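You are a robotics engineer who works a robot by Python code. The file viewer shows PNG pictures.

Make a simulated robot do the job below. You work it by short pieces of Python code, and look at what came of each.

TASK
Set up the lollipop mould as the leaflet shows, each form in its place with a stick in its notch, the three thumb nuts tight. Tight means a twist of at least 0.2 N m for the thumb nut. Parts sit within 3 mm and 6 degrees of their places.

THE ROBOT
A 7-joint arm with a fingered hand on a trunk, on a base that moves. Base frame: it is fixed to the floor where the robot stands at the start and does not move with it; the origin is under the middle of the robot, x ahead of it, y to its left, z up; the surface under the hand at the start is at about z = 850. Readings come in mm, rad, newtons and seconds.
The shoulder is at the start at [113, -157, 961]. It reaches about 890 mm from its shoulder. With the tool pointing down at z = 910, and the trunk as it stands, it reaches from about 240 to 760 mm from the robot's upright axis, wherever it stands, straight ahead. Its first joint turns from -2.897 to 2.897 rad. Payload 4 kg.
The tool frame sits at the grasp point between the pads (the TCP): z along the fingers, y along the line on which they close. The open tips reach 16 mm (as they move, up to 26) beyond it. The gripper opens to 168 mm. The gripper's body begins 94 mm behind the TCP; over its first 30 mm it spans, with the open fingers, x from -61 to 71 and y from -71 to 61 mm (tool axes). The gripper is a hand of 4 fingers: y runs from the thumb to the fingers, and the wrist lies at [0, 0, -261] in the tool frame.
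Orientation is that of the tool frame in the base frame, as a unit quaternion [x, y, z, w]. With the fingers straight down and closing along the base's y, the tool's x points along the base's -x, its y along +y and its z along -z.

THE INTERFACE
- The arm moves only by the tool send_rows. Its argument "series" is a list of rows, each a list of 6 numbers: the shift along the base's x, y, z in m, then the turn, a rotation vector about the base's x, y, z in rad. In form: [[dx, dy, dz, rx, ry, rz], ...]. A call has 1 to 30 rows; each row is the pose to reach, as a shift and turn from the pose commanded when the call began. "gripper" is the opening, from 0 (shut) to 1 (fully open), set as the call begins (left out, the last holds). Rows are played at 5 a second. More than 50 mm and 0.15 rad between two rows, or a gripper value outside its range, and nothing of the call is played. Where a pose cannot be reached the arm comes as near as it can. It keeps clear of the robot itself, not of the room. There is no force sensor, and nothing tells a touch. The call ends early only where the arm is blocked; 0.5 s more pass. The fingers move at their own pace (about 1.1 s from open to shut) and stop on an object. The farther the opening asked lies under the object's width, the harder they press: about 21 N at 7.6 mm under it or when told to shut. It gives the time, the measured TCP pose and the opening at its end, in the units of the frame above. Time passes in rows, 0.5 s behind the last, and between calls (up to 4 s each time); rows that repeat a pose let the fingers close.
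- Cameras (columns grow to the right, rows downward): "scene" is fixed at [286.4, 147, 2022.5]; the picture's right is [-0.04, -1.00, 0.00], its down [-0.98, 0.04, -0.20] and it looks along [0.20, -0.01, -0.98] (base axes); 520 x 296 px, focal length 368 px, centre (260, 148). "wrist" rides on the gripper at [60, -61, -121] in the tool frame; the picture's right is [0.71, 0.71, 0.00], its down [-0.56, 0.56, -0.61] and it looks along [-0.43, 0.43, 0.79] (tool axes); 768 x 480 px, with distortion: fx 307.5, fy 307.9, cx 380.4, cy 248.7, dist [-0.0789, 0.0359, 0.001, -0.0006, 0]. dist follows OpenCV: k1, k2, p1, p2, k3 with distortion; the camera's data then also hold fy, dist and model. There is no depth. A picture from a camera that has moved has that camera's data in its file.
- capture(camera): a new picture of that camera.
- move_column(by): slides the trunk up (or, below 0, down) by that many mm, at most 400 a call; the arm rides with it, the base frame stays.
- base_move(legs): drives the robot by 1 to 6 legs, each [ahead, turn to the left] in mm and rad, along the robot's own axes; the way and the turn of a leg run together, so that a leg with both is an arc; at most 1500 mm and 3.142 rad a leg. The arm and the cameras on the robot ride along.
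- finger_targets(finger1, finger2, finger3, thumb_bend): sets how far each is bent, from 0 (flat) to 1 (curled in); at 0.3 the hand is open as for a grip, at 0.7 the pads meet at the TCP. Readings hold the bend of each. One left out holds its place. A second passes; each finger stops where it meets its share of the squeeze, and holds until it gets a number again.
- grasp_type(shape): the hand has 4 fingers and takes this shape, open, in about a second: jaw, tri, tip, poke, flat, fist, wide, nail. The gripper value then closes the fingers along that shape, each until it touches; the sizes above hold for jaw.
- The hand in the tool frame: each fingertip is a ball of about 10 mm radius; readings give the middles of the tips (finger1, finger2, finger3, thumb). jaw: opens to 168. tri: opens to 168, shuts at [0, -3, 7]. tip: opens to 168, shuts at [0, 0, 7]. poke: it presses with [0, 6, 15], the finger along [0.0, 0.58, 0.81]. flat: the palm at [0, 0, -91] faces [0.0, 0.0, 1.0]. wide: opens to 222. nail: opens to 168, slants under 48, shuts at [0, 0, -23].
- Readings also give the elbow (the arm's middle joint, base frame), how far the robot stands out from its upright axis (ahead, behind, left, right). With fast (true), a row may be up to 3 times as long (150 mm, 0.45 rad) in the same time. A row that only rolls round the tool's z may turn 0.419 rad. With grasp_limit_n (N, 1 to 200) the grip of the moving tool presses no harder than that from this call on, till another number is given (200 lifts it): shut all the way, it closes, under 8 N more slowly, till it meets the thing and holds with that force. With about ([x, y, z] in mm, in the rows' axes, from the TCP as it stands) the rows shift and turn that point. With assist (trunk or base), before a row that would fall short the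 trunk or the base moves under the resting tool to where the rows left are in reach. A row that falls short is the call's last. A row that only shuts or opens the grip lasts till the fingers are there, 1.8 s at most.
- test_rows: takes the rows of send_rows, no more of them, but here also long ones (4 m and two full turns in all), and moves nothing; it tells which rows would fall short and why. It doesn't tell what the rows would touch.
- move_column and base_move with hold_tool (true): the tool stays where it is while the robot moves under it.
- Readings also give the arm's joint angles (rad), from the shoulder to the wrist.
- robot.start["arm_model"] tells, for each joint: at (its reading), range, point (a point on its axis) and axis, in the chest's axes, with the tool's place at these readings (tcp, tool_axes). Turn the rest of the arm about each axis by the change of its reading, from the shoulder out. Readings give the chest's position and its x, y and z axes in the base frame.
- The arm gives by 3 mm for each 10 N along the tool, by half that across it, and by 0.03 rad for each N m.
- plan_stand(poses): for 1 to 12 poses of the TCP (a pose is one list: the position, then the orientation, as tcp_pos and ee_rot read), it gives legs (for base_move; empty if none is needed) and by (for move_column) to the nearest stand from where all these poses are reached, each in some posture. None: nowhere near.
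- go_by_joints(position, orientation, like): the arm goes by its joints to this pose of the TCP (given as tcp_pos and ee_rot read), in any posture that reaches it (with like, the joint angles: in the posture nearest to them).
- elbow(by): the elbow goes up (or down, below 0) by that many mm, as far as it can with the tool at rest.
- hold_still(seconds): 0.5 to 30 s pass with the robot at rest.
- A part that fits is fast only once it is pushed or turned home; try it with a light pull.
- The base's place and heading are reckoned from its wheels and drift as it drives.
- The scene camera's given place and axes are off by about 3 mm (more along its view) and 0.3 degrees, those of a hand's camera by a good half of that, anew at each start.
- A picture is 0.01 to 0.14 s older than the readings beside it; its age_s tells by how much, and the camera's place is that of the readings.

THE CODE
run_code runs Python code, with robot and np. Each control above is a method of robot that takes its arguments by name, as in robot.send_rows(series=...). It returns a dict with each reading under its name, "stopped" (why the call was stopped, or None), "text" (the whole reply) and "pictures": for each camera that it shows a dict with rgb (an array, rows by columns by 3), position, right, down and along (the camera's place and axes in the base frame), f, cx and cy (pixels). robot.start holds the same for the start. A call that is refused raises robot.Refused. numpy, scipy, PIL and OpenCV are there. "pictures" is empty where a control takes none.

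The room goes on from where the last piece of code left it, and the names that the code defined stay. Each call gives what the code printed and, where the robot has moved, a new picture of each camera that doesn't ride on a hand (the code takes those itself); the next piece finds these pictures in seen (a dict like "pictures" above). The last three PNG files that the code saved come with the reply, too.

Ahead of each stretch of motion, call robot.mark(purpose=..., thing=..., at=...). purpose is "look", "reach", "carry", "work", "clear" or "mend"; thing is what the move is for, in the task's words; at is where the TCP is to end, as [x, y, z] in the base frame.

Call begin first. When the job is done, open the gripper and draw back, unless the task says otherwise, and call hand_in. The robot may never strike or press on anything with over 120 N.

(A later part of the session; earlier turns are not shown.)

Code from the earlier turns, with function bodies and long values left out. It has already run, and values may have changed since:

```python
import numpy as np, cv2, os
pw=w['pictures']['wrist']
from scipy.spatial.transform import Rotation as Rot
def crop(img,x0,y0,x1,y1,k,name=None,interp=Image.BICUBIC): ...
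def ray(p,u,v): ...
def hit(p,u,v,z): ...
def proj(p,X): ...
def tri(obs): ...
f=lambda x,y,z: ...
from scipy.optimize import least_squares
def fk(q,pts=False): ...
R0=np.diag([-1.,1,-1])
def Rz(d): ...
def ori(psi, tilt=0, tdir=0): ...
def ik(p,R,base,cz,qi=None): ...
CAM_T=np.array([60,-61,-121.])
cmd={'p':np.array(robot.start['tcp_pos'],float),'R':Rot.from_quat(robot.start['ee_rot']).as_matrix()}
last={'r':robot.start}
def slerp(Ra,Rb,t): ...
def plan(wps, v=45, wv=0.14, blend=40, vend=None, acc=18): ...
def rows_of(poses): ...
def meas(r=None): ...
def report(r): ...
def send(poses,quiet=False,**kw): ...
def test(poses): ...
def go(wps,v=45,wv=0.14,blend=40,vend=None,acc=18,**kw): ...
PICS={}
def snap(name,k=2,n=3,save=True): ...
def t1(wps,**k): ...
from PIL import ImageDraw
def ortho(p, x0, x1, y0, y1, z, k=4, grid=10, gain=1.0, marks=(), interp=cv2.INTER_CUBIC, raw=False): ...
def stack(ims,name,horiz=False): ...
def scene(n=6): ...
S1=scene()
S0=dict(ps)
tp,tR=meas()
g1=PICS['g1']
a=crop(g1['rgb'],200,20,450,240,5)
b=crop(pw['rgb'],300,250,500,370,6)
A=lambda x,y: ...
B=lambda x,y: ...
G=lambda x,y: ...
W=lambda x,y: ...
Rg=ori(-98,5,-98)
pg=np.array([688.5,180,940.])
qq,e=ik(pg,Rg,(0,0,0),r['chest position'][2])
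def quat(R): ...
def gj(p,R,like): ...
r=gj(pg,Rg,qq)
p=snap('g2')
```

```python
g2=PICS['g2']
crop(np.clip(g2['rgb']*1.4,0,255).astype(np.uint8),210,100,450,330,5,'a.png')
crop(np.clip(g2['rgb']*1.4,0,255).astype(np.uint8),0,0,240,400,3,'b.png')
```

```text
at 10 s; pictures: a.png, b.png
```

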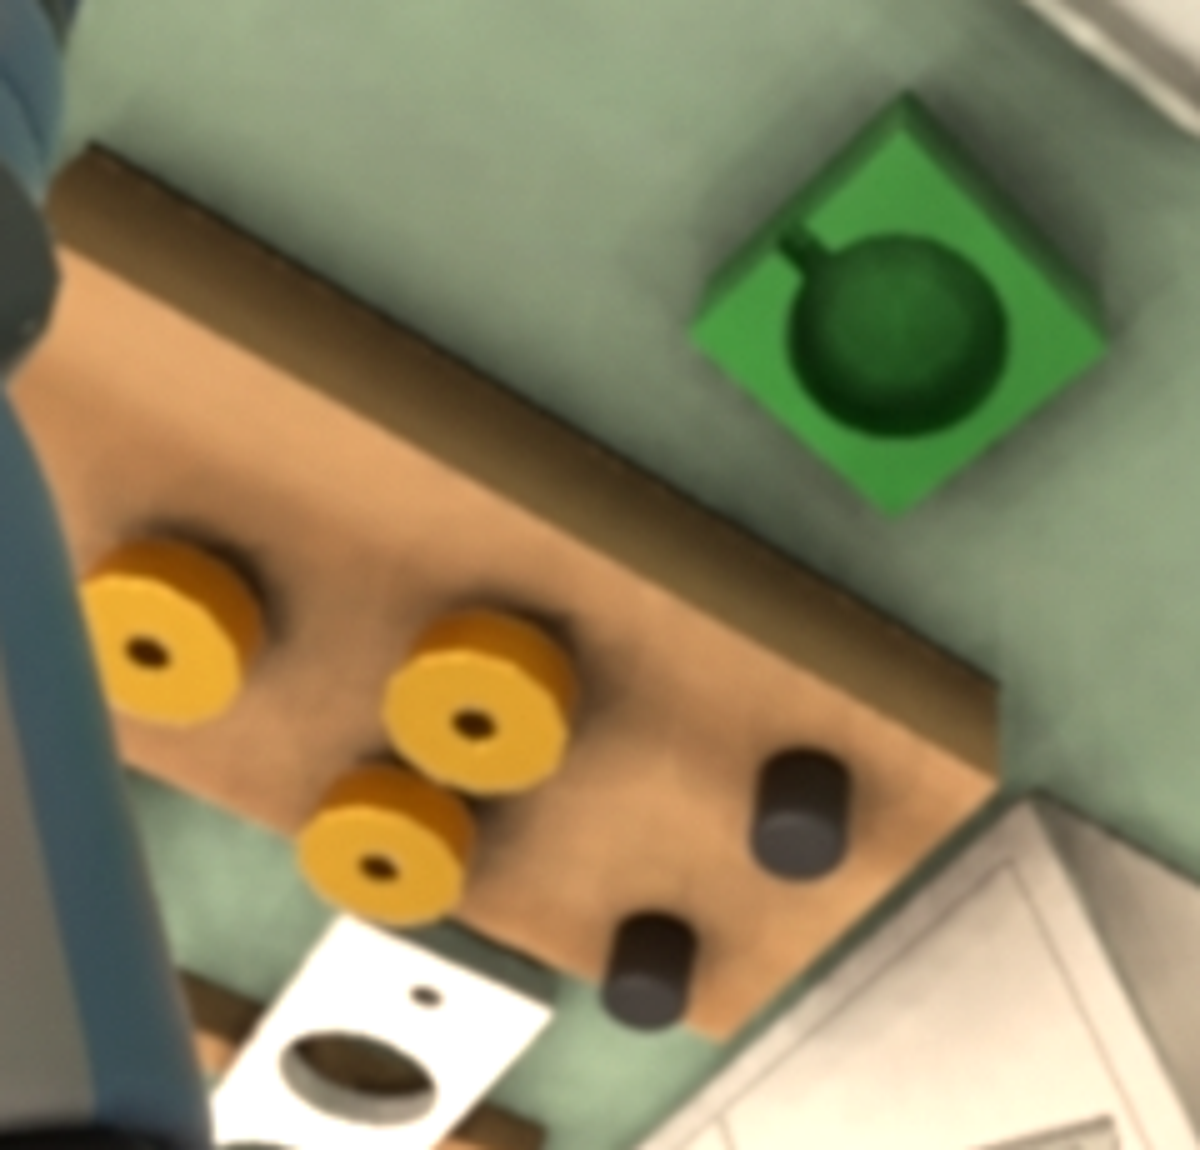

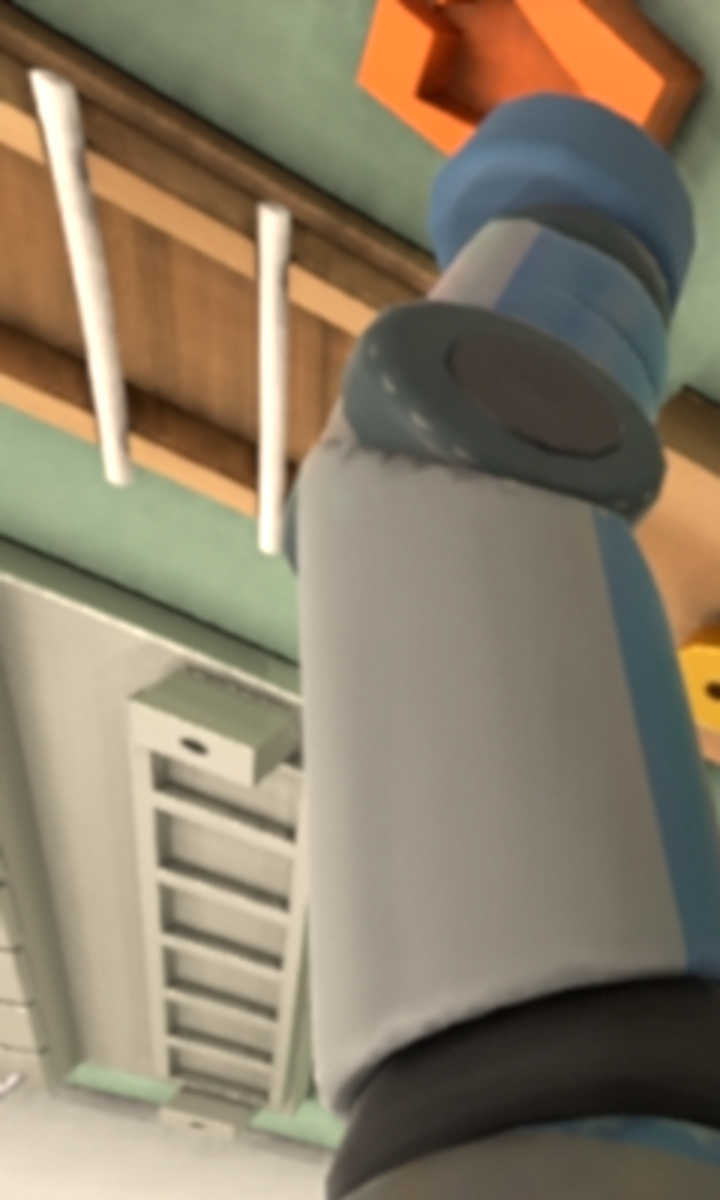

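```python
def camR(p): 
    M=np.stack([p['right'],p['down'],p['along']],1).astype(float); U,_,Vt=np.linalg.svd(M); return U@Vt
def adj(p,mount=np.zeros(6),noise=np.zeros(6)):
    # mount: camera-frame shift (mm) and turn (mrad); noise: world shift and turn about the camera
    q=dict(p); Rc=camR(p); pos=np.array(p['position'],float)+Rc@mount[:3]+noise[:3]
    Rc=Rot.from_rotvec(noise[3:]/1000).as_matrix()@Rc@Rot.from_rotvec(mount[3:]/1000).as_matrix()
    q.update(position=pos,right=Rc[:,0],down=Rc[:,1],along=Rc[:,2]); return q
def blob(p,u,v,r=3,sign=-1):
    g=p['rgb'].astype(float).mean(2)
    for it in range(4):
        ys,xs=np.mgrid[int(round(v))-r-2:int(round(v))+r+3,int(round(u))-r-2:int(round(u))+r+3]
        d=np.hypot(xs-u,ys-v); val=sign*g[ys,xs]; bg=np.median(val[(d>r-.5)&(d<=r+1)])
        wgt=np.clip(val-bg,0,None)*(d<=r); wgt=np.clip(wgt-0.25*wgt.max(),0,None)
        u,v=(wgt*xs).sum()/wgt.sum(),(wgt*ys).sum()/wgt.sum()
    return u,v
PICS['S0']=S0; PICS['S1']=S1
cA=lambda x,y:('g1',200+x/5-.5,20+y/5-.5); cB=lambda x,y:('w0',300+x/6-.5,250+y/6-.5); cC=lambda x,y:('g2',210+x/5-.5,100+y/5-.5); cD=lambda x,y:('g2',x/3-.5,y/3-.5)
cS=lambda x,y:('S0',230+x/7-.5,70+y/7-.5); cG=lambda x,y:('g1',x/2-.5,y/2-.5); cW=lambda x,y:('w0',x/2-.5,y/2-.5)
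def bl(o,r=4,sign=-1): return (o[0],*blob(PICS[o[0]],o[1],o[2],r,sign),0.3)
OBS={'plateL':[bl(cA(312,945),5),bl(cB(274,510),3),bl(cC(426,995)),bl(cS(447,167),2)],
'plateN':[cA(254,826),cB(350,494),cC(341,912)],'plateF':[cA(447,983),cB(262,557),cC(554,1010)],
'nut1':[bl(cA(179,432),7),bl(cC(148,653),6),bl(cS(314,311),2)],'nut2':[bl(cA(511,591),6),bl(cC(474,724),6),bl(cS(267,222),2)],'nut3':[bl(cA(351,746),6),bl(cC(378,868),5),cB(453,595),bl(cS(349,214),2)],
'blkFR':[cA(616,1035),cB(255,628),cC(728,1042)],'blkFL':[cA(966,784),cC(1001,781)],'blkFLb':[cA(958,712),cC(1000,686)],
'postL':[bl(cW(796,522),3),bl(cD(193,745),5),bl(cS(627,554),2)],'postR':[bl(cD(197,1125),3),bl(cS(1331,511),2)],
'barL':[bl(cW(745,630),3),bl(cS(470,321),2)],'barM':[bl(cW(587,535),3),bl(cS(810,292),2)],'barR':[bl(cG(115,615),4),bl(cS(1147,262),2)],
'blackM':[bl(cG(88,426),5),cW(631,490)],'blackL':[cG(228,196),cB(569,284)],
'stick6R':[cG(186,88),cB(693,301),cD(270,548)],'stick6L':[cB(905,441),cD(274,207)],'stick5R':[cB(779,246),cD(119,481)],
'g1':[cA(812,246),cC(689,335)],'g2':[cA(1063,95),cC(903,127)],'g3':[cA(1174,367),cC(1108,349)],'g4':[cA(944,493),cC(892,518)],'g2b':[cA(1052,76),cC(907,90)]}
def BA(OBS,sn=0.8,sr=2.0,extra=None):
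    pics=sorted({o[0] for v in OBS.values() for o in v}); wp=[n for n in pics if n[0]!='S']; names=list(OBS)
    X0=[tri([(PICS[o[0]],o[1],o[2]) for o in OBS[n]])[0] for n in names]
    x0=np.r_[np.zeros(12+6*len(wp)),np.ravel(X0)]
    def cams(x):
        c={n:adj(PICS[n],x[:6],x[12+6*i:18+6*i]) for i,n in enumerate(wp)}
        c.update({n:adj(PICS[n],x[6:12]) for n in pics if n[0]=='S'}); return c
    def res(x):
        c=cams(x); X=x[12+6*len(wp):].reshape(-1,3); r=[x[:6]/[1.2,1.2,2,2,2,2],x[6:12]/[2.5,2.5,5,4,4,4],(x[12:12+6*len(wp)].reshape(-1,6)/[sn,sn,sn,sr,sr,sr]).ravel()]
        for n,Xi in zip(names,X):
            for o in OBS[n]: r.append((proj(c[o[0]],Xi)[0]-o[1:3])/(o[3] if len(o)>3 else 0.7))
        if extra: r.append(extra(dict(zip(names,X))))
        return np.concatenate(r)
    s=least_squares(res,x0,loss='soft_l1',f_scale=2); x=s.x; cov=np.linalg.inv(s.jac.T@s.jac); sd=np.sqrt(np.diag(cov))
    print('mount',x[:6].round(2),sd[:6].round(2)); print('scene',x[6:12].round(2))
    for i,n in enumerate(wp): print(n,x[12+6*i:18+6*i].round(2))
    X=x[12+6*len(wp):].reshape(-1,3); SD=sd[12+6*len(wp):].reshape(-1,3); c=cams(x)
    for n,Xi,s_ in zip(names,X,SD): print(n,Xi.round(1),s_.round(1),[np.linalg.norm(proj(c[o[0]],Xi)[0]-o[1:3]).round(1) for o in OBS[n]])
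    return x,c,dict(zip(names,X))
ex=lambda X:np.r_[(X['nut1'][2]-X['nut2'][2])/.2,(X['nut3'][2]-X['nut2'][2])/.2,(X['postL'][2]-X['postR'][2])/.2,(X['barL'][2]-X['barR'][2])/.2,(X['barL'][2]-X['barM'][2])/.2,(X['blkFLb'][2]-X['g2b'][2])/.3,[(X['g1'][2]-X[k][2])/.1 for k in('g2','g3','g4')],(X['g2']-X['g2b'])[:2]/.1,(X['blkFL']-X['blkFLb'])[:2]/.1,(X['blkFL'][2]-X['blkFR'][2])/.2]
xb,cb,Xb=BA(OBS,extra=ex)
```

```text
mount [ 1.2   0.45  1.55 -1.2   2.6  -0.76] [1.05 1.18 1.7  1.75 1.95 1.81]
scene [-0.19 -1.05  2.76  3.61 -1.31  4.93]
g1 [ 0.48  0.85  0.37 -0.14  0.47 -0.7 ]
g2 [-0.29 -1.04 -0.98  0.4  -0.84  0.73]
w0 [-0.3   0.11  0.54  1.49 -0.28  2.23]
plateL [704.8  18.9 871.2] [1.  1.2 2.1] [np.float64(0.1), np.float64(0.0), np.float64(0.0), np.float64(0.1)]
plateN [682.   30.3 870.7] [1.1 1.5 2.2] [np.float64(0.5), np.float64(0.6), np.float64(0.4)]
plateF [726.2  31.7 871. ] [1.2 1.5 2.3] [np.float64(0.3), np.float64(0.1), np.float64(0.3)]
nut1 [632.3  86.7 890.3] [1.  1.3 2. ] [np.float64(0.3), np.float64(0.4), np.float64(0.1)]
nut2 [675.5 105.4 890.4] [1.  1.2 2. ] [np.float64(0.1), np.float64(0.1), np.float64(0.2)]
nut3 [677.8  68.1 890.3] [1.  1.3 2. ] [np.float64(0.0), np.float64(0.0), np.float64(0.2), np.float64(0.1)]
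blkFR [753.1  51.6 876.1] [1.3 1.5 2.2] [np.float64(0.6), np.float64(0.7), np.float64(0.7)]
blkFL [749.  135.8 876.1] [1.3 1.4 2.2] [np.float64(0.6), np.float64(0.1)]
blkFLb [749.  135.8 852.6] [1.3 1.4 2.5] [np.float64(0.5), np.float64(0.1)]
postL [514.5 -48.3 877.9] [1.2 1.2 1.9] [np.float64(0.6), np.float64(0.2), np.float64(0.2)]
postR [ 518.3 -368.9  878. ] [1.4 2.1 1.9] [np.float64(0.1), np.float64(0.2)]
barL [630.   13.8 871. ] [1.3 1.4 2.1] [np.float64(0.1), np.float64(0.1)]
barM [ 636.1 -144.8  871. ] [1.2 1.2 2.1] [np.float64(0.0), np.float64(0.1)]
barR [ 642.7 -302.9  871. ] [1.2 1.9 2.1] [np.float64(0.1), np.float64(0.1)]
blackM [ 581.4 -146.5  868.2] [1.1 1.4 2. ] [np.float64(0.0), np.float64(0.0)]
blackL [574.9  11.3 868.1] [1.2 1.4 2.1] [np.float64(0.0), np.float64(0.0)]
stick6R [553.5  38.3 870.5] [1.2 1.5 2.2] [np.float64(1.9), np.float64(0.2), np.float64(46.5)]
stick6L [527.6 132.7 880.2] [1.5 1.5 2.1] [np.float64(12.3), np.float64(0.3)]
stick5R [502.1  45.6 879.8] [1.4 1.5 2. ] [np.float64(14.5), np.float64(0.5)]
g1 [670.3 164.9 868.2] [1.1 1.4 2.4] [np.float64(0.4), np.float64(0.4)]
g2 [675.8 203.4 868.1] [1.1 1.4 2.4] [np.float64(0.4), np.float64(0.6)]
g3 [714.6 197.7 868.2] [1.3 1.4 2.4] [np.float64(0.2), np.float64(0.1)]
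g4 [709.1 159.3 868.2] [1.2 1.4 2.4] [np.float64(0.7), np.float64(0.7)]
g2b [675.8 203.4 852.7] [1.1 1.4 2.5] [np.float64(0.1), np.float64(0.4)]
at 10 s; pictures: none, as the robot has not moved
```

```python
nom=dict(pw); Rc0=R0.T@camR(pw)
nom.update(position=CAM_T.copy(),right=Rc0[:,0],down=Rc0[:,1],along=Rc0[:,2])
def tipcrop(p,tip,k=8,h=62,cam=None):
    cam=cam or nom
    u,v=proj(cam,tip)[0]; x0,y0=int(u-h),int(v-h)
    img=cv2.copyMakeBorder(np.clip(p['rgb']*1.6,0,255).astype(np.uint8),200,200,200,200,cv2.BORDER_CONSTANT)
    im=crop(img,x0+200,y0+200,x0+200+2*h,y0+200+2*h,k); d=ImageDraw.Draw(im)
    c=np.array(tip,float); n=c-cam['position']; D=np.linalg.norm(n); n/=D; e1=np.cross(n,[0,0,1]); e1/=np.linalg.norm(e1); e2=np.cross(n,e1)
    t=np.linspace(0,2*np.pi,60); uv=proj(cam,c+10*(np.outer(np.cos(t),e1)+np.outer(np.sin(t),e2)))
    d.line([((a-x0+.5)*k,(b-y0+.5)*k) for a,b in uv],fill=(255,0,0)); a,b=(u-x0+.5)*k,(v-y0+.5)*k; d.ellipse([a-2,b-2,a+2,b+2],fill=(255,0,0))
    return im
T0=[[93,0,6.9],[0,93,6.9],[-93,0,6.9],[0,-93,6.9]]
stack([tipcrop(pw,T0[3],6),tipcrop(pw,T0[0],6)],'a.png',True)
stack([tipcrop(pw,T0[2],12,31),tipcrop(g1,T0[1],12,31)],'b.png',True)
```

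```text
at 10 s; pictures: a.png, b.png
```

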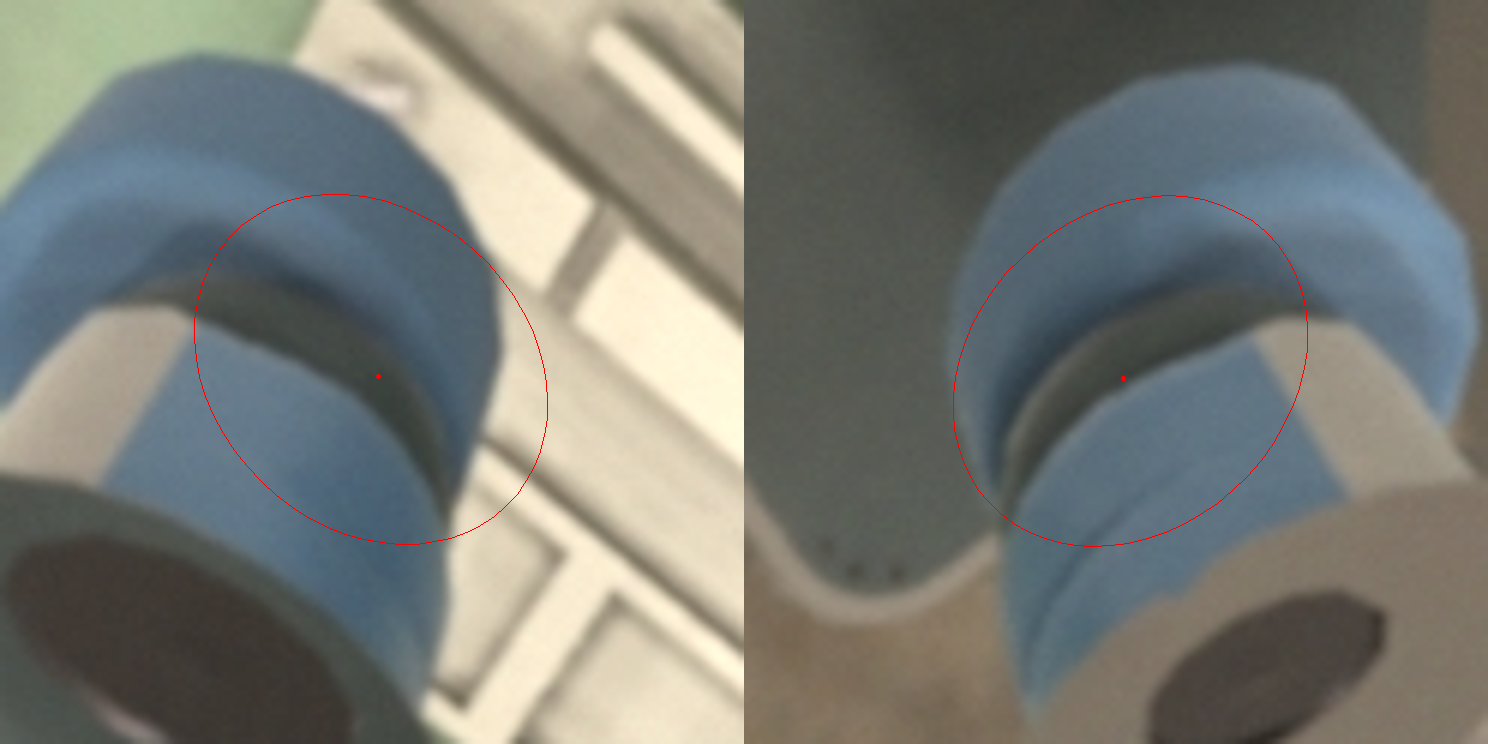

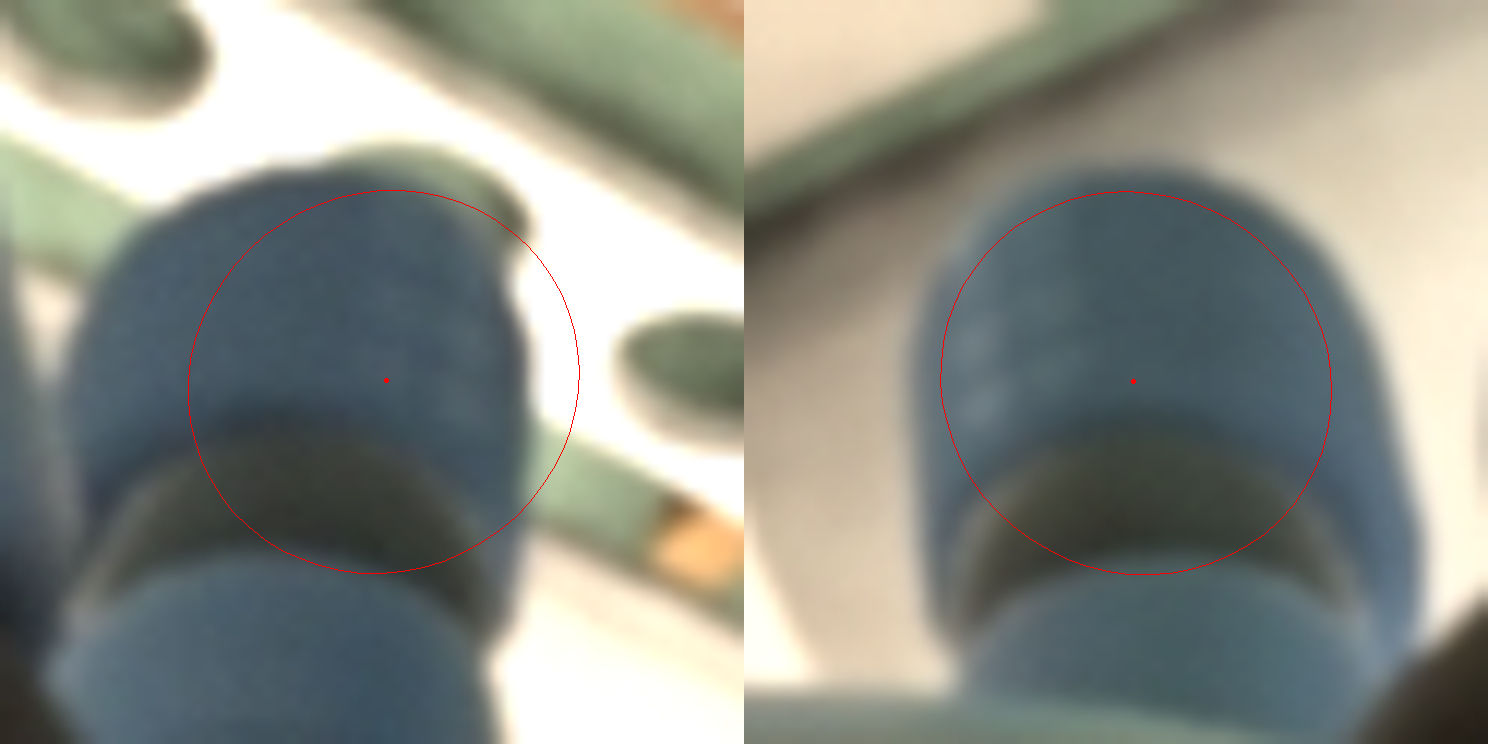

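```python
for k in ('stick6L','stick5R'): OBS.pop(k)
OBS['stick6R']=[cG(186,88),cB(693,301)]; OBS['stick5R']=[cB(779,246),cD(270,548)]; OBS['stick4R']=[cB(866,184),cD(119,481)]
import io,contextlib
MP=np.array([-0.6,0,0,0,0,0.]); 
def ex2(X): return ex(X)
_BA=BA
def BA(OBS,sn=0.9,sr=2.0,extra=None,show=None,mp=MP,ms=(0.5,1.2,1.8,1.5,1.5,2)):
    pics=sorted({o[0] for v in OBS.values() for o in v}); wp=[n for n in pics if n[0]!='S']; names=list(OBS)
    X0=[tri([(PICS[o[0]],o[1],o[2]) for o in OBS[n]])[0] for n in names]
    x0=np.r_[np.zeros(12+6*len(wp)),np.ravel(X0)]
    def cams(x):
        c={n:adj(PICS[n],x[:6],x[12+6*i:18+6*i]) for i,n in enumerate(wp)}
        c.update({n:adj(PICS[n],x[6:12]) for n in pics if n[0]=='S'}); return c
    def res(x):
        c=cams(x); X=x[12+6*len(wp):].reshape(-1,3); r=[(x[:6]-mp)/ms,x[6:12]/[2.5,2.5,5,4,4,4],(x[12:12+6*len(wp)].reshape(-1,6)/[sn,sn,sn,sr,sr,sr]).ravel()]
        for n,Xi in zip(names,X):
            for o in OBS[n]: r.append((proj(c[o[0]],Xi)[0]-o[1:3])/(o[3] if len(o)>3 else 0.7))
        if extra: r.append(extra(dict(zip(names,X))))
        return np.concatenate(r)
    s=least_squares(res,x0,loss='soft_l1',f_scale=2); x=s.x; cov=np.linalg.inv(s.jac.T@s.jac); sd=np.sqrt(np.diag(cov))
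    print('mount',x[:6].round(2),sd[:6].round(2)); print('scene',x[6:12].round(2))
    for i,n in enumerate(wp): print(n,x[12+6*i:18+6*i].round(2))
    X=x[12+6*len(wp):].reshape(-1,3); SD=sd[12+6*len(wp):].reshape(-1,3); c=cams(x)
    for n,Xi,s_ in zip(names,X,SD):
        if show is None or n in show: print(n,Xi.round(1),s_.round(1),[float(np.linalg.norm(proj(c[o[0]],Xi)[0]-o[1:3]).round(1)) for o in OBS[n]])
    return x,c,dict(zip(names,X))
xb,cb,Xb=BA(OBS,extra=ex,show=('g1','g2','g3','g4','g2b','nut3','postL','postR','stick6R','stick5R','stick4R'))
gc=np.mean([Xb[k] for k in('g1','g2','g3','g4')],0); print(gc)
Rg=ori(-98.2,6,-98.2); C=gc+[0,0,-4.8]; pg=C-14.2*Rg[:,2]; print(pg)
robot.mark(purpose='reach',thing='green form',at=pg.round().tolist())
r=go([(pg+[0,0,25],Rg),(pg+[0,0,2],Rg)],v=20,acc=8,vend=3,gripper=58/168); print(r['fingertips'],r['bend'])
p=snap('g3'); print(p['R'].T@(p['position']-p['tcp']), cmd['R'].T@(p['position']-cmd['p']))
```

```text
mount [-0.26  0.57  1.41 -0.01  2.02 -1.66] [0.51 1.18 1.58 1.33 1.57 1.9 ]
scene [ 0.22 -0.73  1.54  3.07  0.25  4.26]
g1 [ 0.57  0.35  0.3  -0.44 -0.31  0.62]
g2 [ 0.08 -0.62 -0.25  0.43  0.12  1.53]
w0 [-0.79  0.28 -0.03  0.82  1.02  0.97]
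nut3 [677.2  65.9 889.5] [0.9 1.1 1.9] [0.1, 0.0, 0.1, 0.1]
postL [513.1 -50.6 878.3] [1.1 1.  1.9] [0.0, 0.1, 0.1]
postR [ 517.3 -371.7  878.4] [1.4 2.  1.9] [0.1, 0.2]
stick6R [553.2  35.4 870.3] [1.2 1.2 2.1] [0.0, 0.1]
g1 [669.8 162.8 865.4] [1.  1.2 2.3] [0.4, 0.4]
g2 [675.3 201.9 865.4] [1.  1.2 2.3] [0.6, 0.8]
g3 [714.7 196.1 865.4] [1.2 1.2 2.3] [0.1, 0.0]
g4 [709.2 157.2 865.4] [1.2 1.2 2.3] [0.7, 0.7]
g2b [675.3 201.9 850.1] [1.  1.2 2.3] [0.2, 0.1]
stick5R [523.   34.9 871. ] [1.3 1.4 2. ] [0.0, 0.0]
stick4R [492.9  33.  871. ] [1.3 1.3 1.9] [0.2, 0.1]
[692.25841341 179.48643752 865.37140988]
[692.47011814 180.95556651 874.69362079]
t 12.1 stop None tcp [692.3 179.8 876.3] err [-0.2 -1.2 -0.4] [-0.3 -1.7  2.9] gap 60.2 q [-0.32 -0.03  0.92  1.09  0.24  1.16  0.27] chest [0.1, -0.6, 1096.5]
[[123.5, 0.4, -13.1], [-0.3, 40.8, 6.6], [-123.1, 0.5, -13.1], [-0.1, -39.5, 6.6]] [0.04, 0.55, 0.04, 0.56]
[  63.32894779  -59.36034398 -120.78970955] [  62.05883948  -59.77545853 -120.1514968 ]
at 12 s; pictures: scene, g3.png
```

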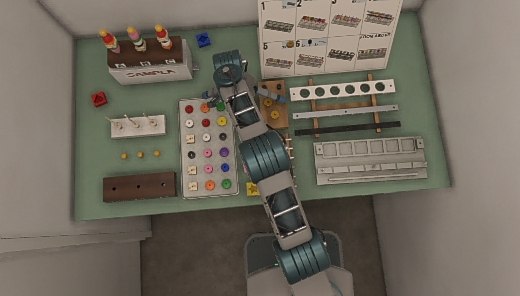

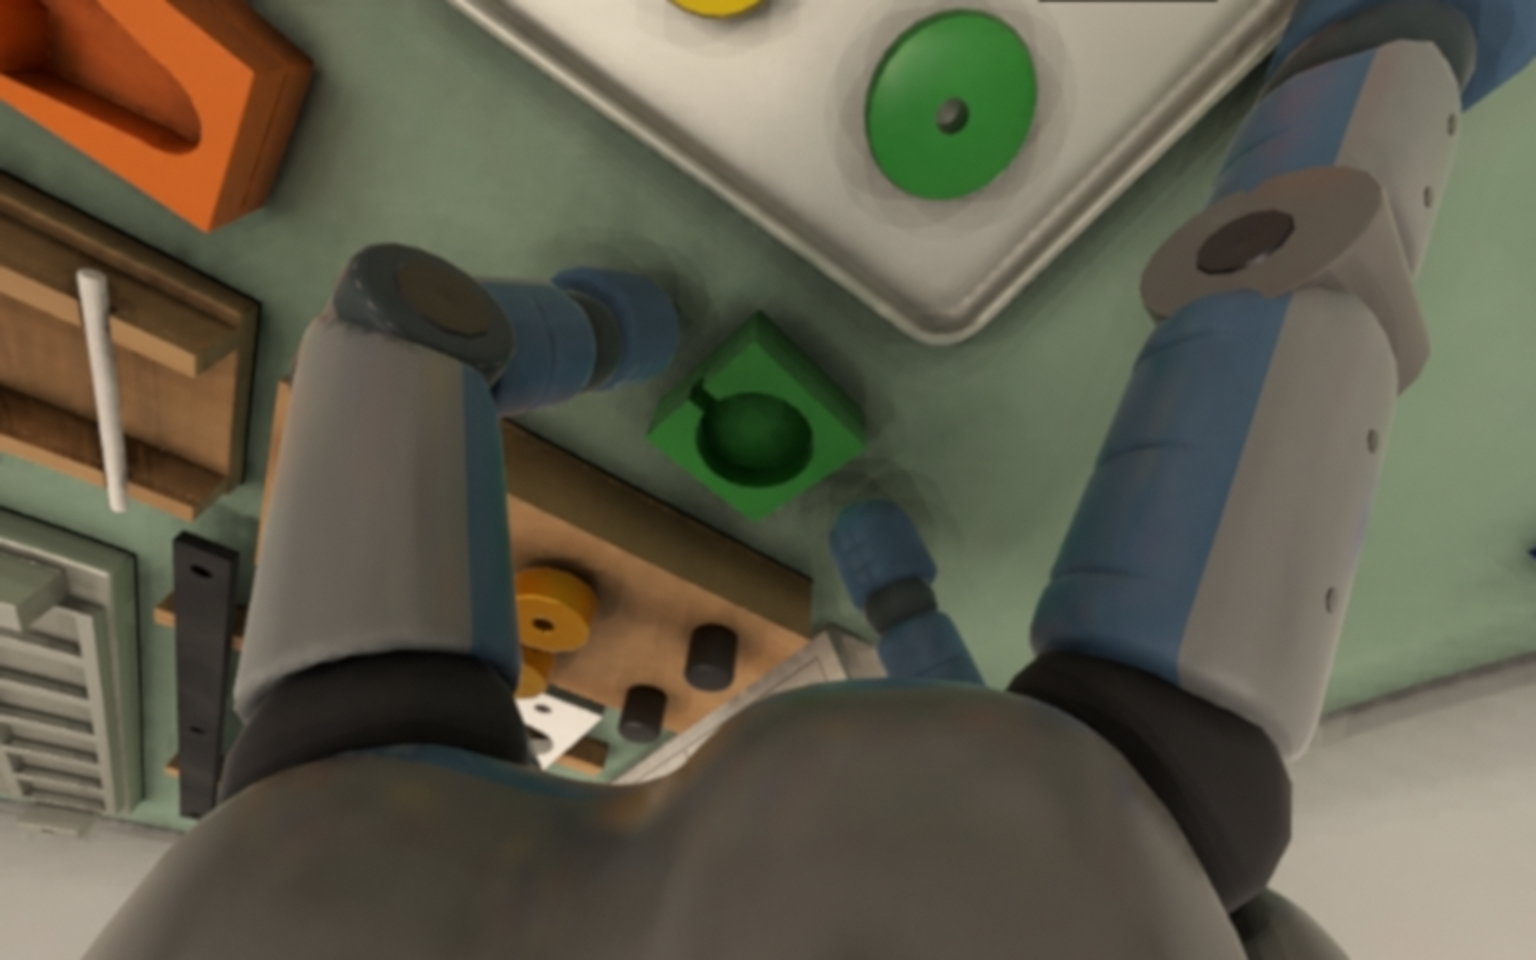

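```python
nom.update(position=np.array([61.0,-59.7,-120.5]))
def hitax(p,u,v,ax,val):
    d=ray(p,u,v); o=np.array(p['position']); return o+d*(val-o[ax])/d[ax]
for s in (9,11,13):
    print(s,'thumb .3',hitax(nom,355/2,262/2,0,s).round(),'.55',hitax(nom,442/2,297/2,0,s).round(),'f1 .3',hitax(nom,1158/2,268/2,1,-s).round(),'f1 .04',hitax(nom,1245/2,241/2,1,-s).round(),'knuckle',hitax(nom,340/2,740/2,0,s).round(),hitax(nom,1230/2,790/2,1,-s).round())
g3=PICS['g3']
stack([tipcrop(g3,g3['tips'][3],6),tipcrop(g3,g3['tips'][1],6)],'a.png',True)
S2=scene(); crop(np.clip(S2['rgb']*1.5,0,255).astype(np.uint8),190,40,300,130,10,'b.png')
```

```text
9 thumb .3 [  9. -80. -43.] .55 [  9. -71. -38.] f1 .3 [ 80.  -9. -45.] f1 .04 [ 87.  -9. -51.] knuckle [  9. -53. -96.] [  55.   -9. -101.]
11 thumb .3 [ 11. -79. -46.] .55 [ 11. -70. -41.] f1 .3 [ 79. -11. -48.] f1 .04 [ 86. -11. -54.] knuckle [ 11. -53. -97.] [  55.  -11. -102.]
13 thumb .3 [ 13. -78. -49.] .55 [ 13. -70. -44.] f1 .3 [ 78. -13. -51.] f1 .04 [ 85. -13. -56.] knuckle [ 13. -53. -98.] [  56.  -13. -103.]
at 12 s; pictures: a.png, b.png
```

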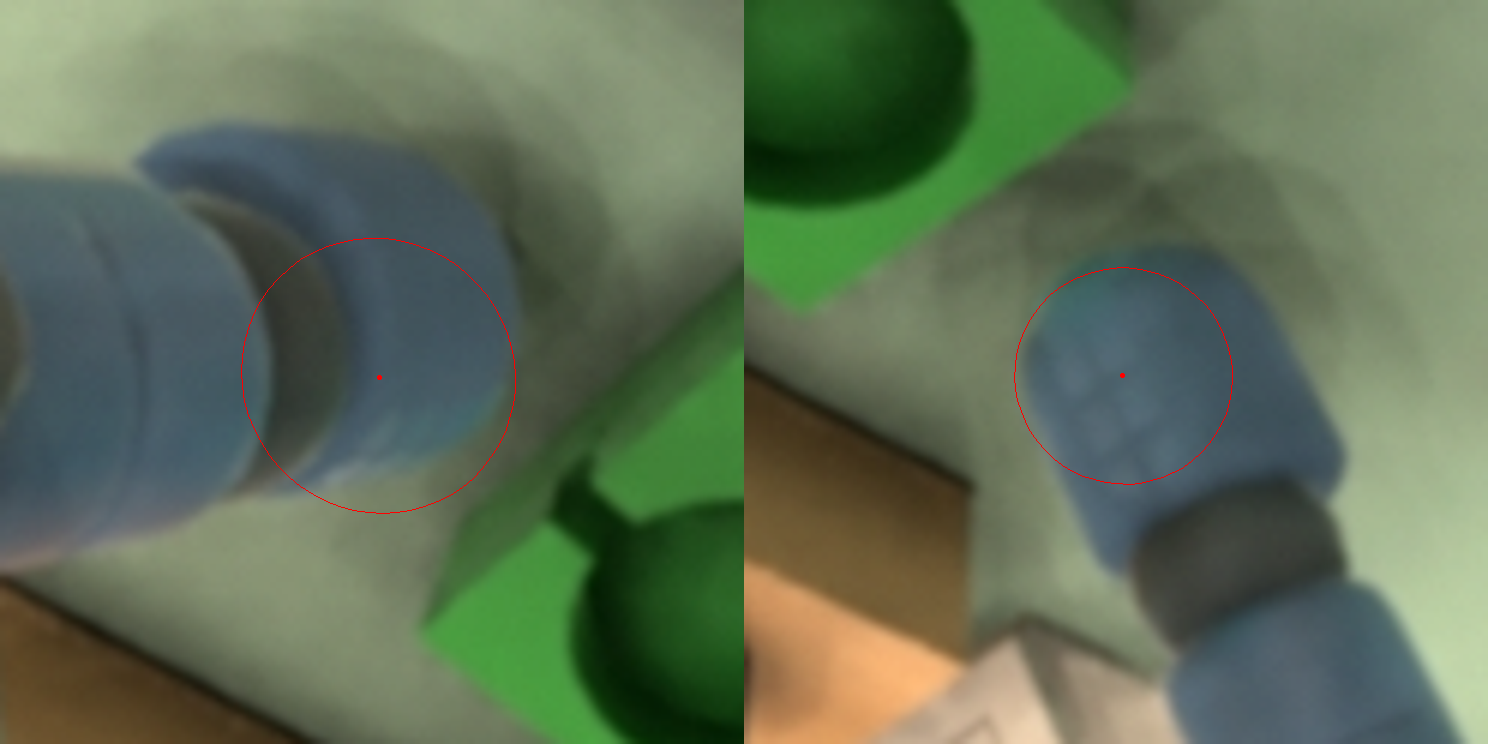

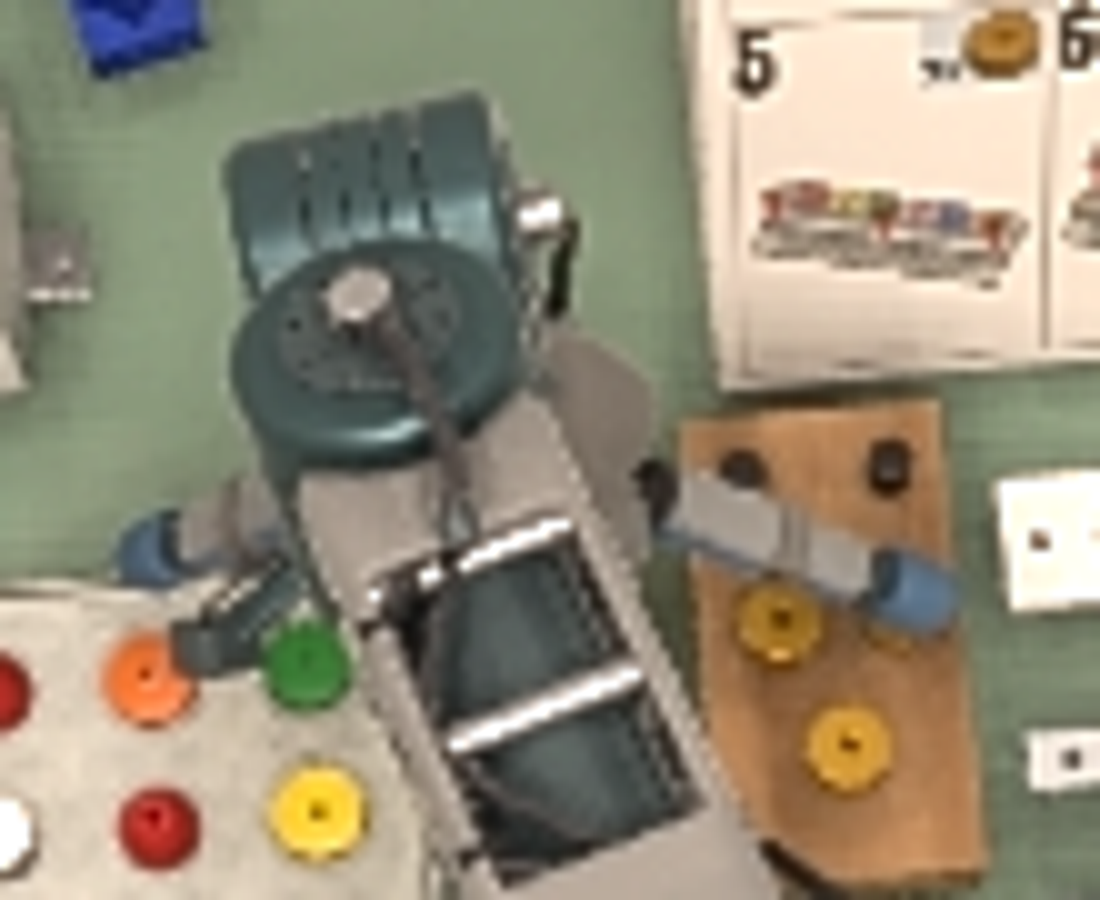

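```python
Rg=ori(-98.2)
robot.mark(purpose='mend',thing='green form',at=[692,180,922])
go([([692.3,180,922],Rg)],v=25,acc=10)
def ft(**k):
    r=robot.finger_targets(**k); last['r']=r; print('t',r['time'],r['stopped'],r['bend'],r['fingertips'],r['finger_gap'],r['shape'],r['tcp_pos']); return r
ft(finger1=0,finger3=1.0)
p=snap('g4'); print(p['R'].T@(p['position']-p['tcp']), cmd['R'].T@(p['position']-cmd['p']))
```

```text
t 13.4 stop None tcp [692.2 179.7 922.5] err [-0.1 -0.3  0.5] [-7.2 -0.9  0.2] gap 58.9 q [-0.3   0.03  0.79  1.16  0.02  1.19  0.4 ] chest [0.1, -0.6, 1096.5]
t 14.6 None [0.0, 0.56, 0.31, 0.56] [[128.8, -0.3, -18.7], [0.0, 37.8, 5.7], [-92.1, 0.3, 8.8], [0.1, -37.8, 6.8]] 121.6 fingers [692.2, 180.0, 922.2]
[  62.63252153  -61.43892885 -119.85606062] [  63.43701069  -61.77957328 -119.5       ]
at 15 s; pictures: scene, g4.png
```

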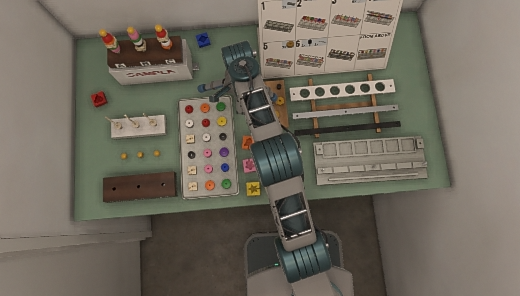

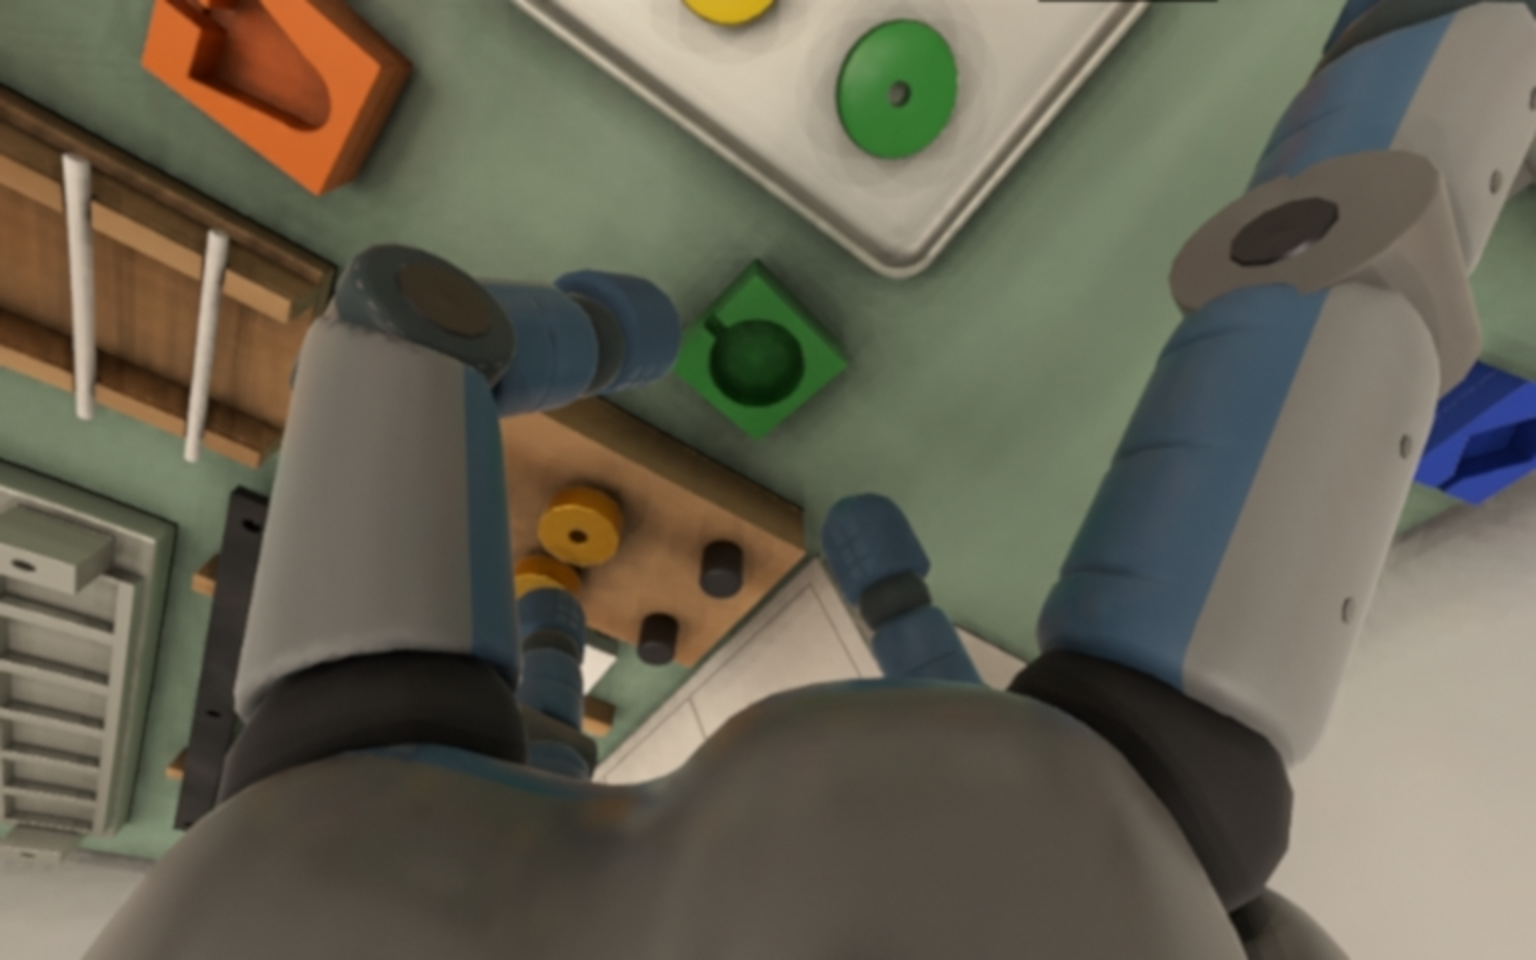

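```python
r=ft(finger3=1.0); print(r['text'])
p=snap('g5'); print(p['R'].T@(p['position']-p['tcp']), cmd['R'].T@(p['position']-cmd['p']))
```

```text
t 15.9 None [0.0, 0.56, 0.49, 0.56] [[128.8, -0.3, -18.7], [0.0, 37.8, 5.7], [-51.6, -0.1, 15.9], [0.1, -37.8, 6.8]] 121.6 fingers [692.2, 180.0, 922.2]
time: 15.9
tcp_pos: [692.2, 180.0, 922.2]
ee_rot: [0.756, 0.655, -0.002, 0.003]
finger_gap: 121.6
shape: fingers
bend: [0.0, 0.56, 0.49, 0.56]
fingertips: [[128.8, -0.3, -18.7], [0.0, 37.8, 5.7], [-51.6, -0.1, 15.9], [0.1, -37.8, 6.8]]
joint angles: [-0.302, 0.03, 0.794, 1.157, 0.016, 1.192, 0.401]
elbow: [421.7, 107.6, 1256.9]
trunk travel left (down, up): [-580.0, 10.0]
robot x, y, heading: [-2.0, -2.1, 0.003]
stands out: [776.0, 255.0, 322.0, 267.0]
chest position: [0.2, -0.6, 1096.5]
chest axes: [[1.0, 0.0, -0.0001], [0.0, 1.0, -0.0001], [0.0001, 0.0001, 1.0]]
[  62.63252153  -61.43892885 -119.85606062] [  63.43701069  -61.77957328 -119.5       ]
at 16 s; pictures: scene, g5.png
```

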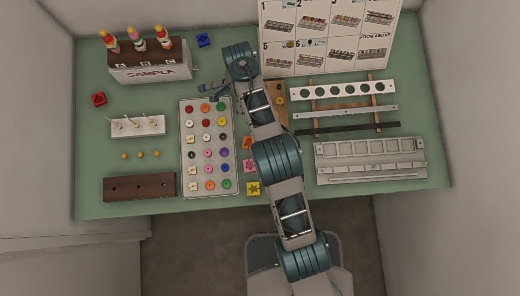

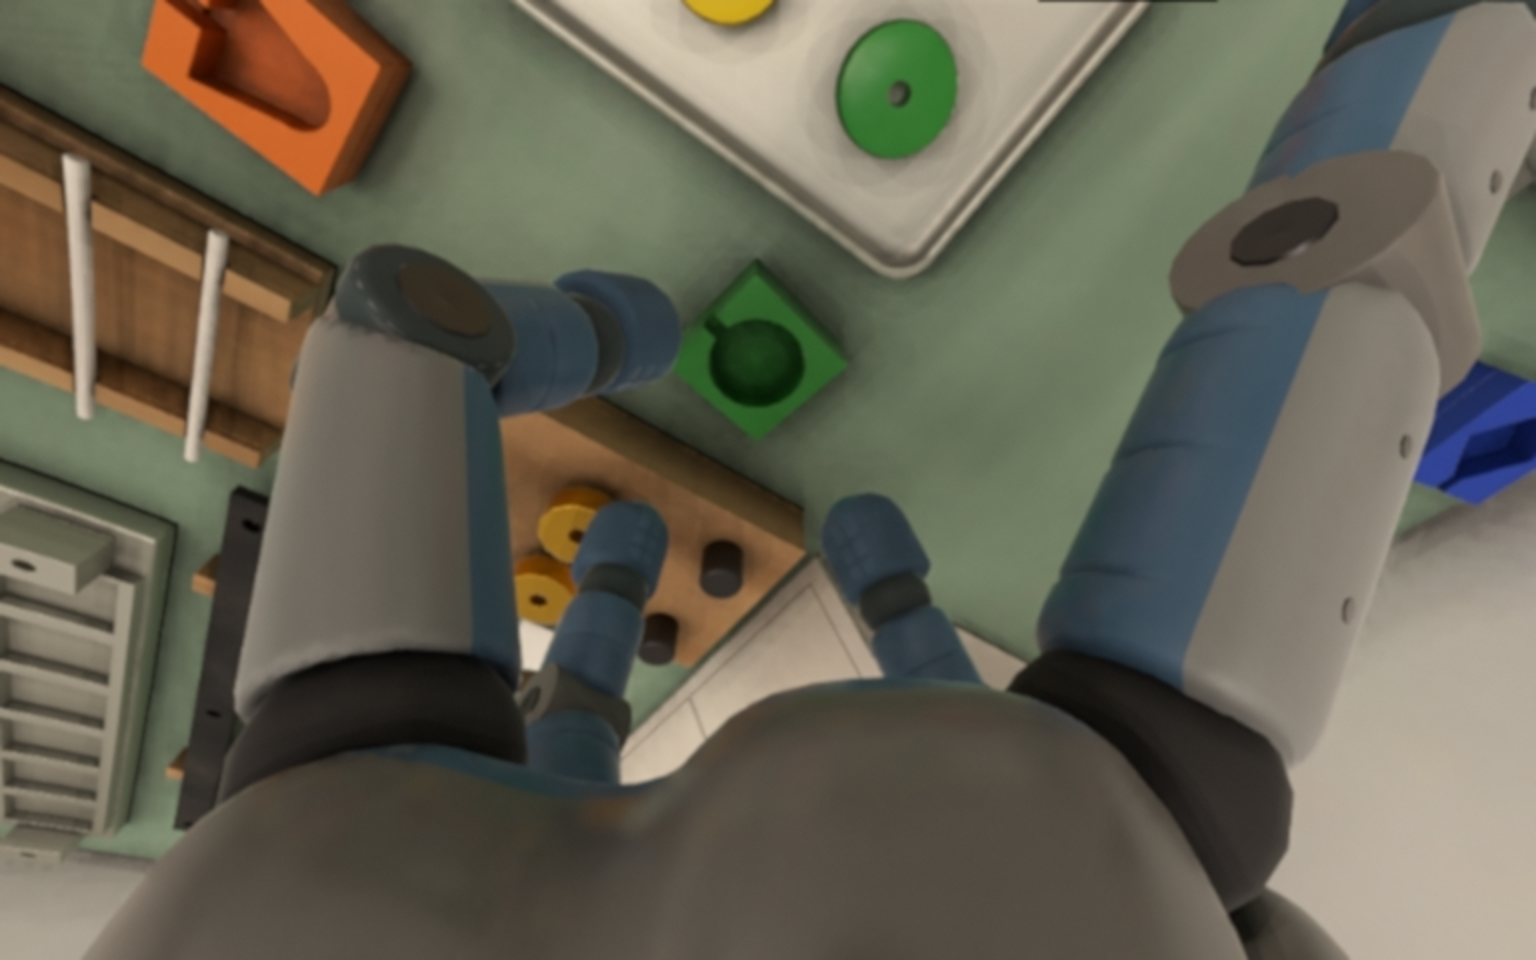

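```python
def hs(t):
    r=robot.hold_still(seconds=t); last['r']=r; print('t',r['time'],r['bend'],r['fingertips'],r['finger_gap'],r['tcp_pos']); return r
r=hs(1.5)
p=snap('g6')
```

```text
t 17.4 [0.0, 0.56, 0.76, 0.56] [[128.8, -0.3, -18.7], [0.0, 37.8, 5.7], [3.5, 0.4, -0.4], [0.1, -37.8, 6.8]] 121.6 [692.2, 180.0, 922.2]
at 17 s; pictures: scene, g6.png
```

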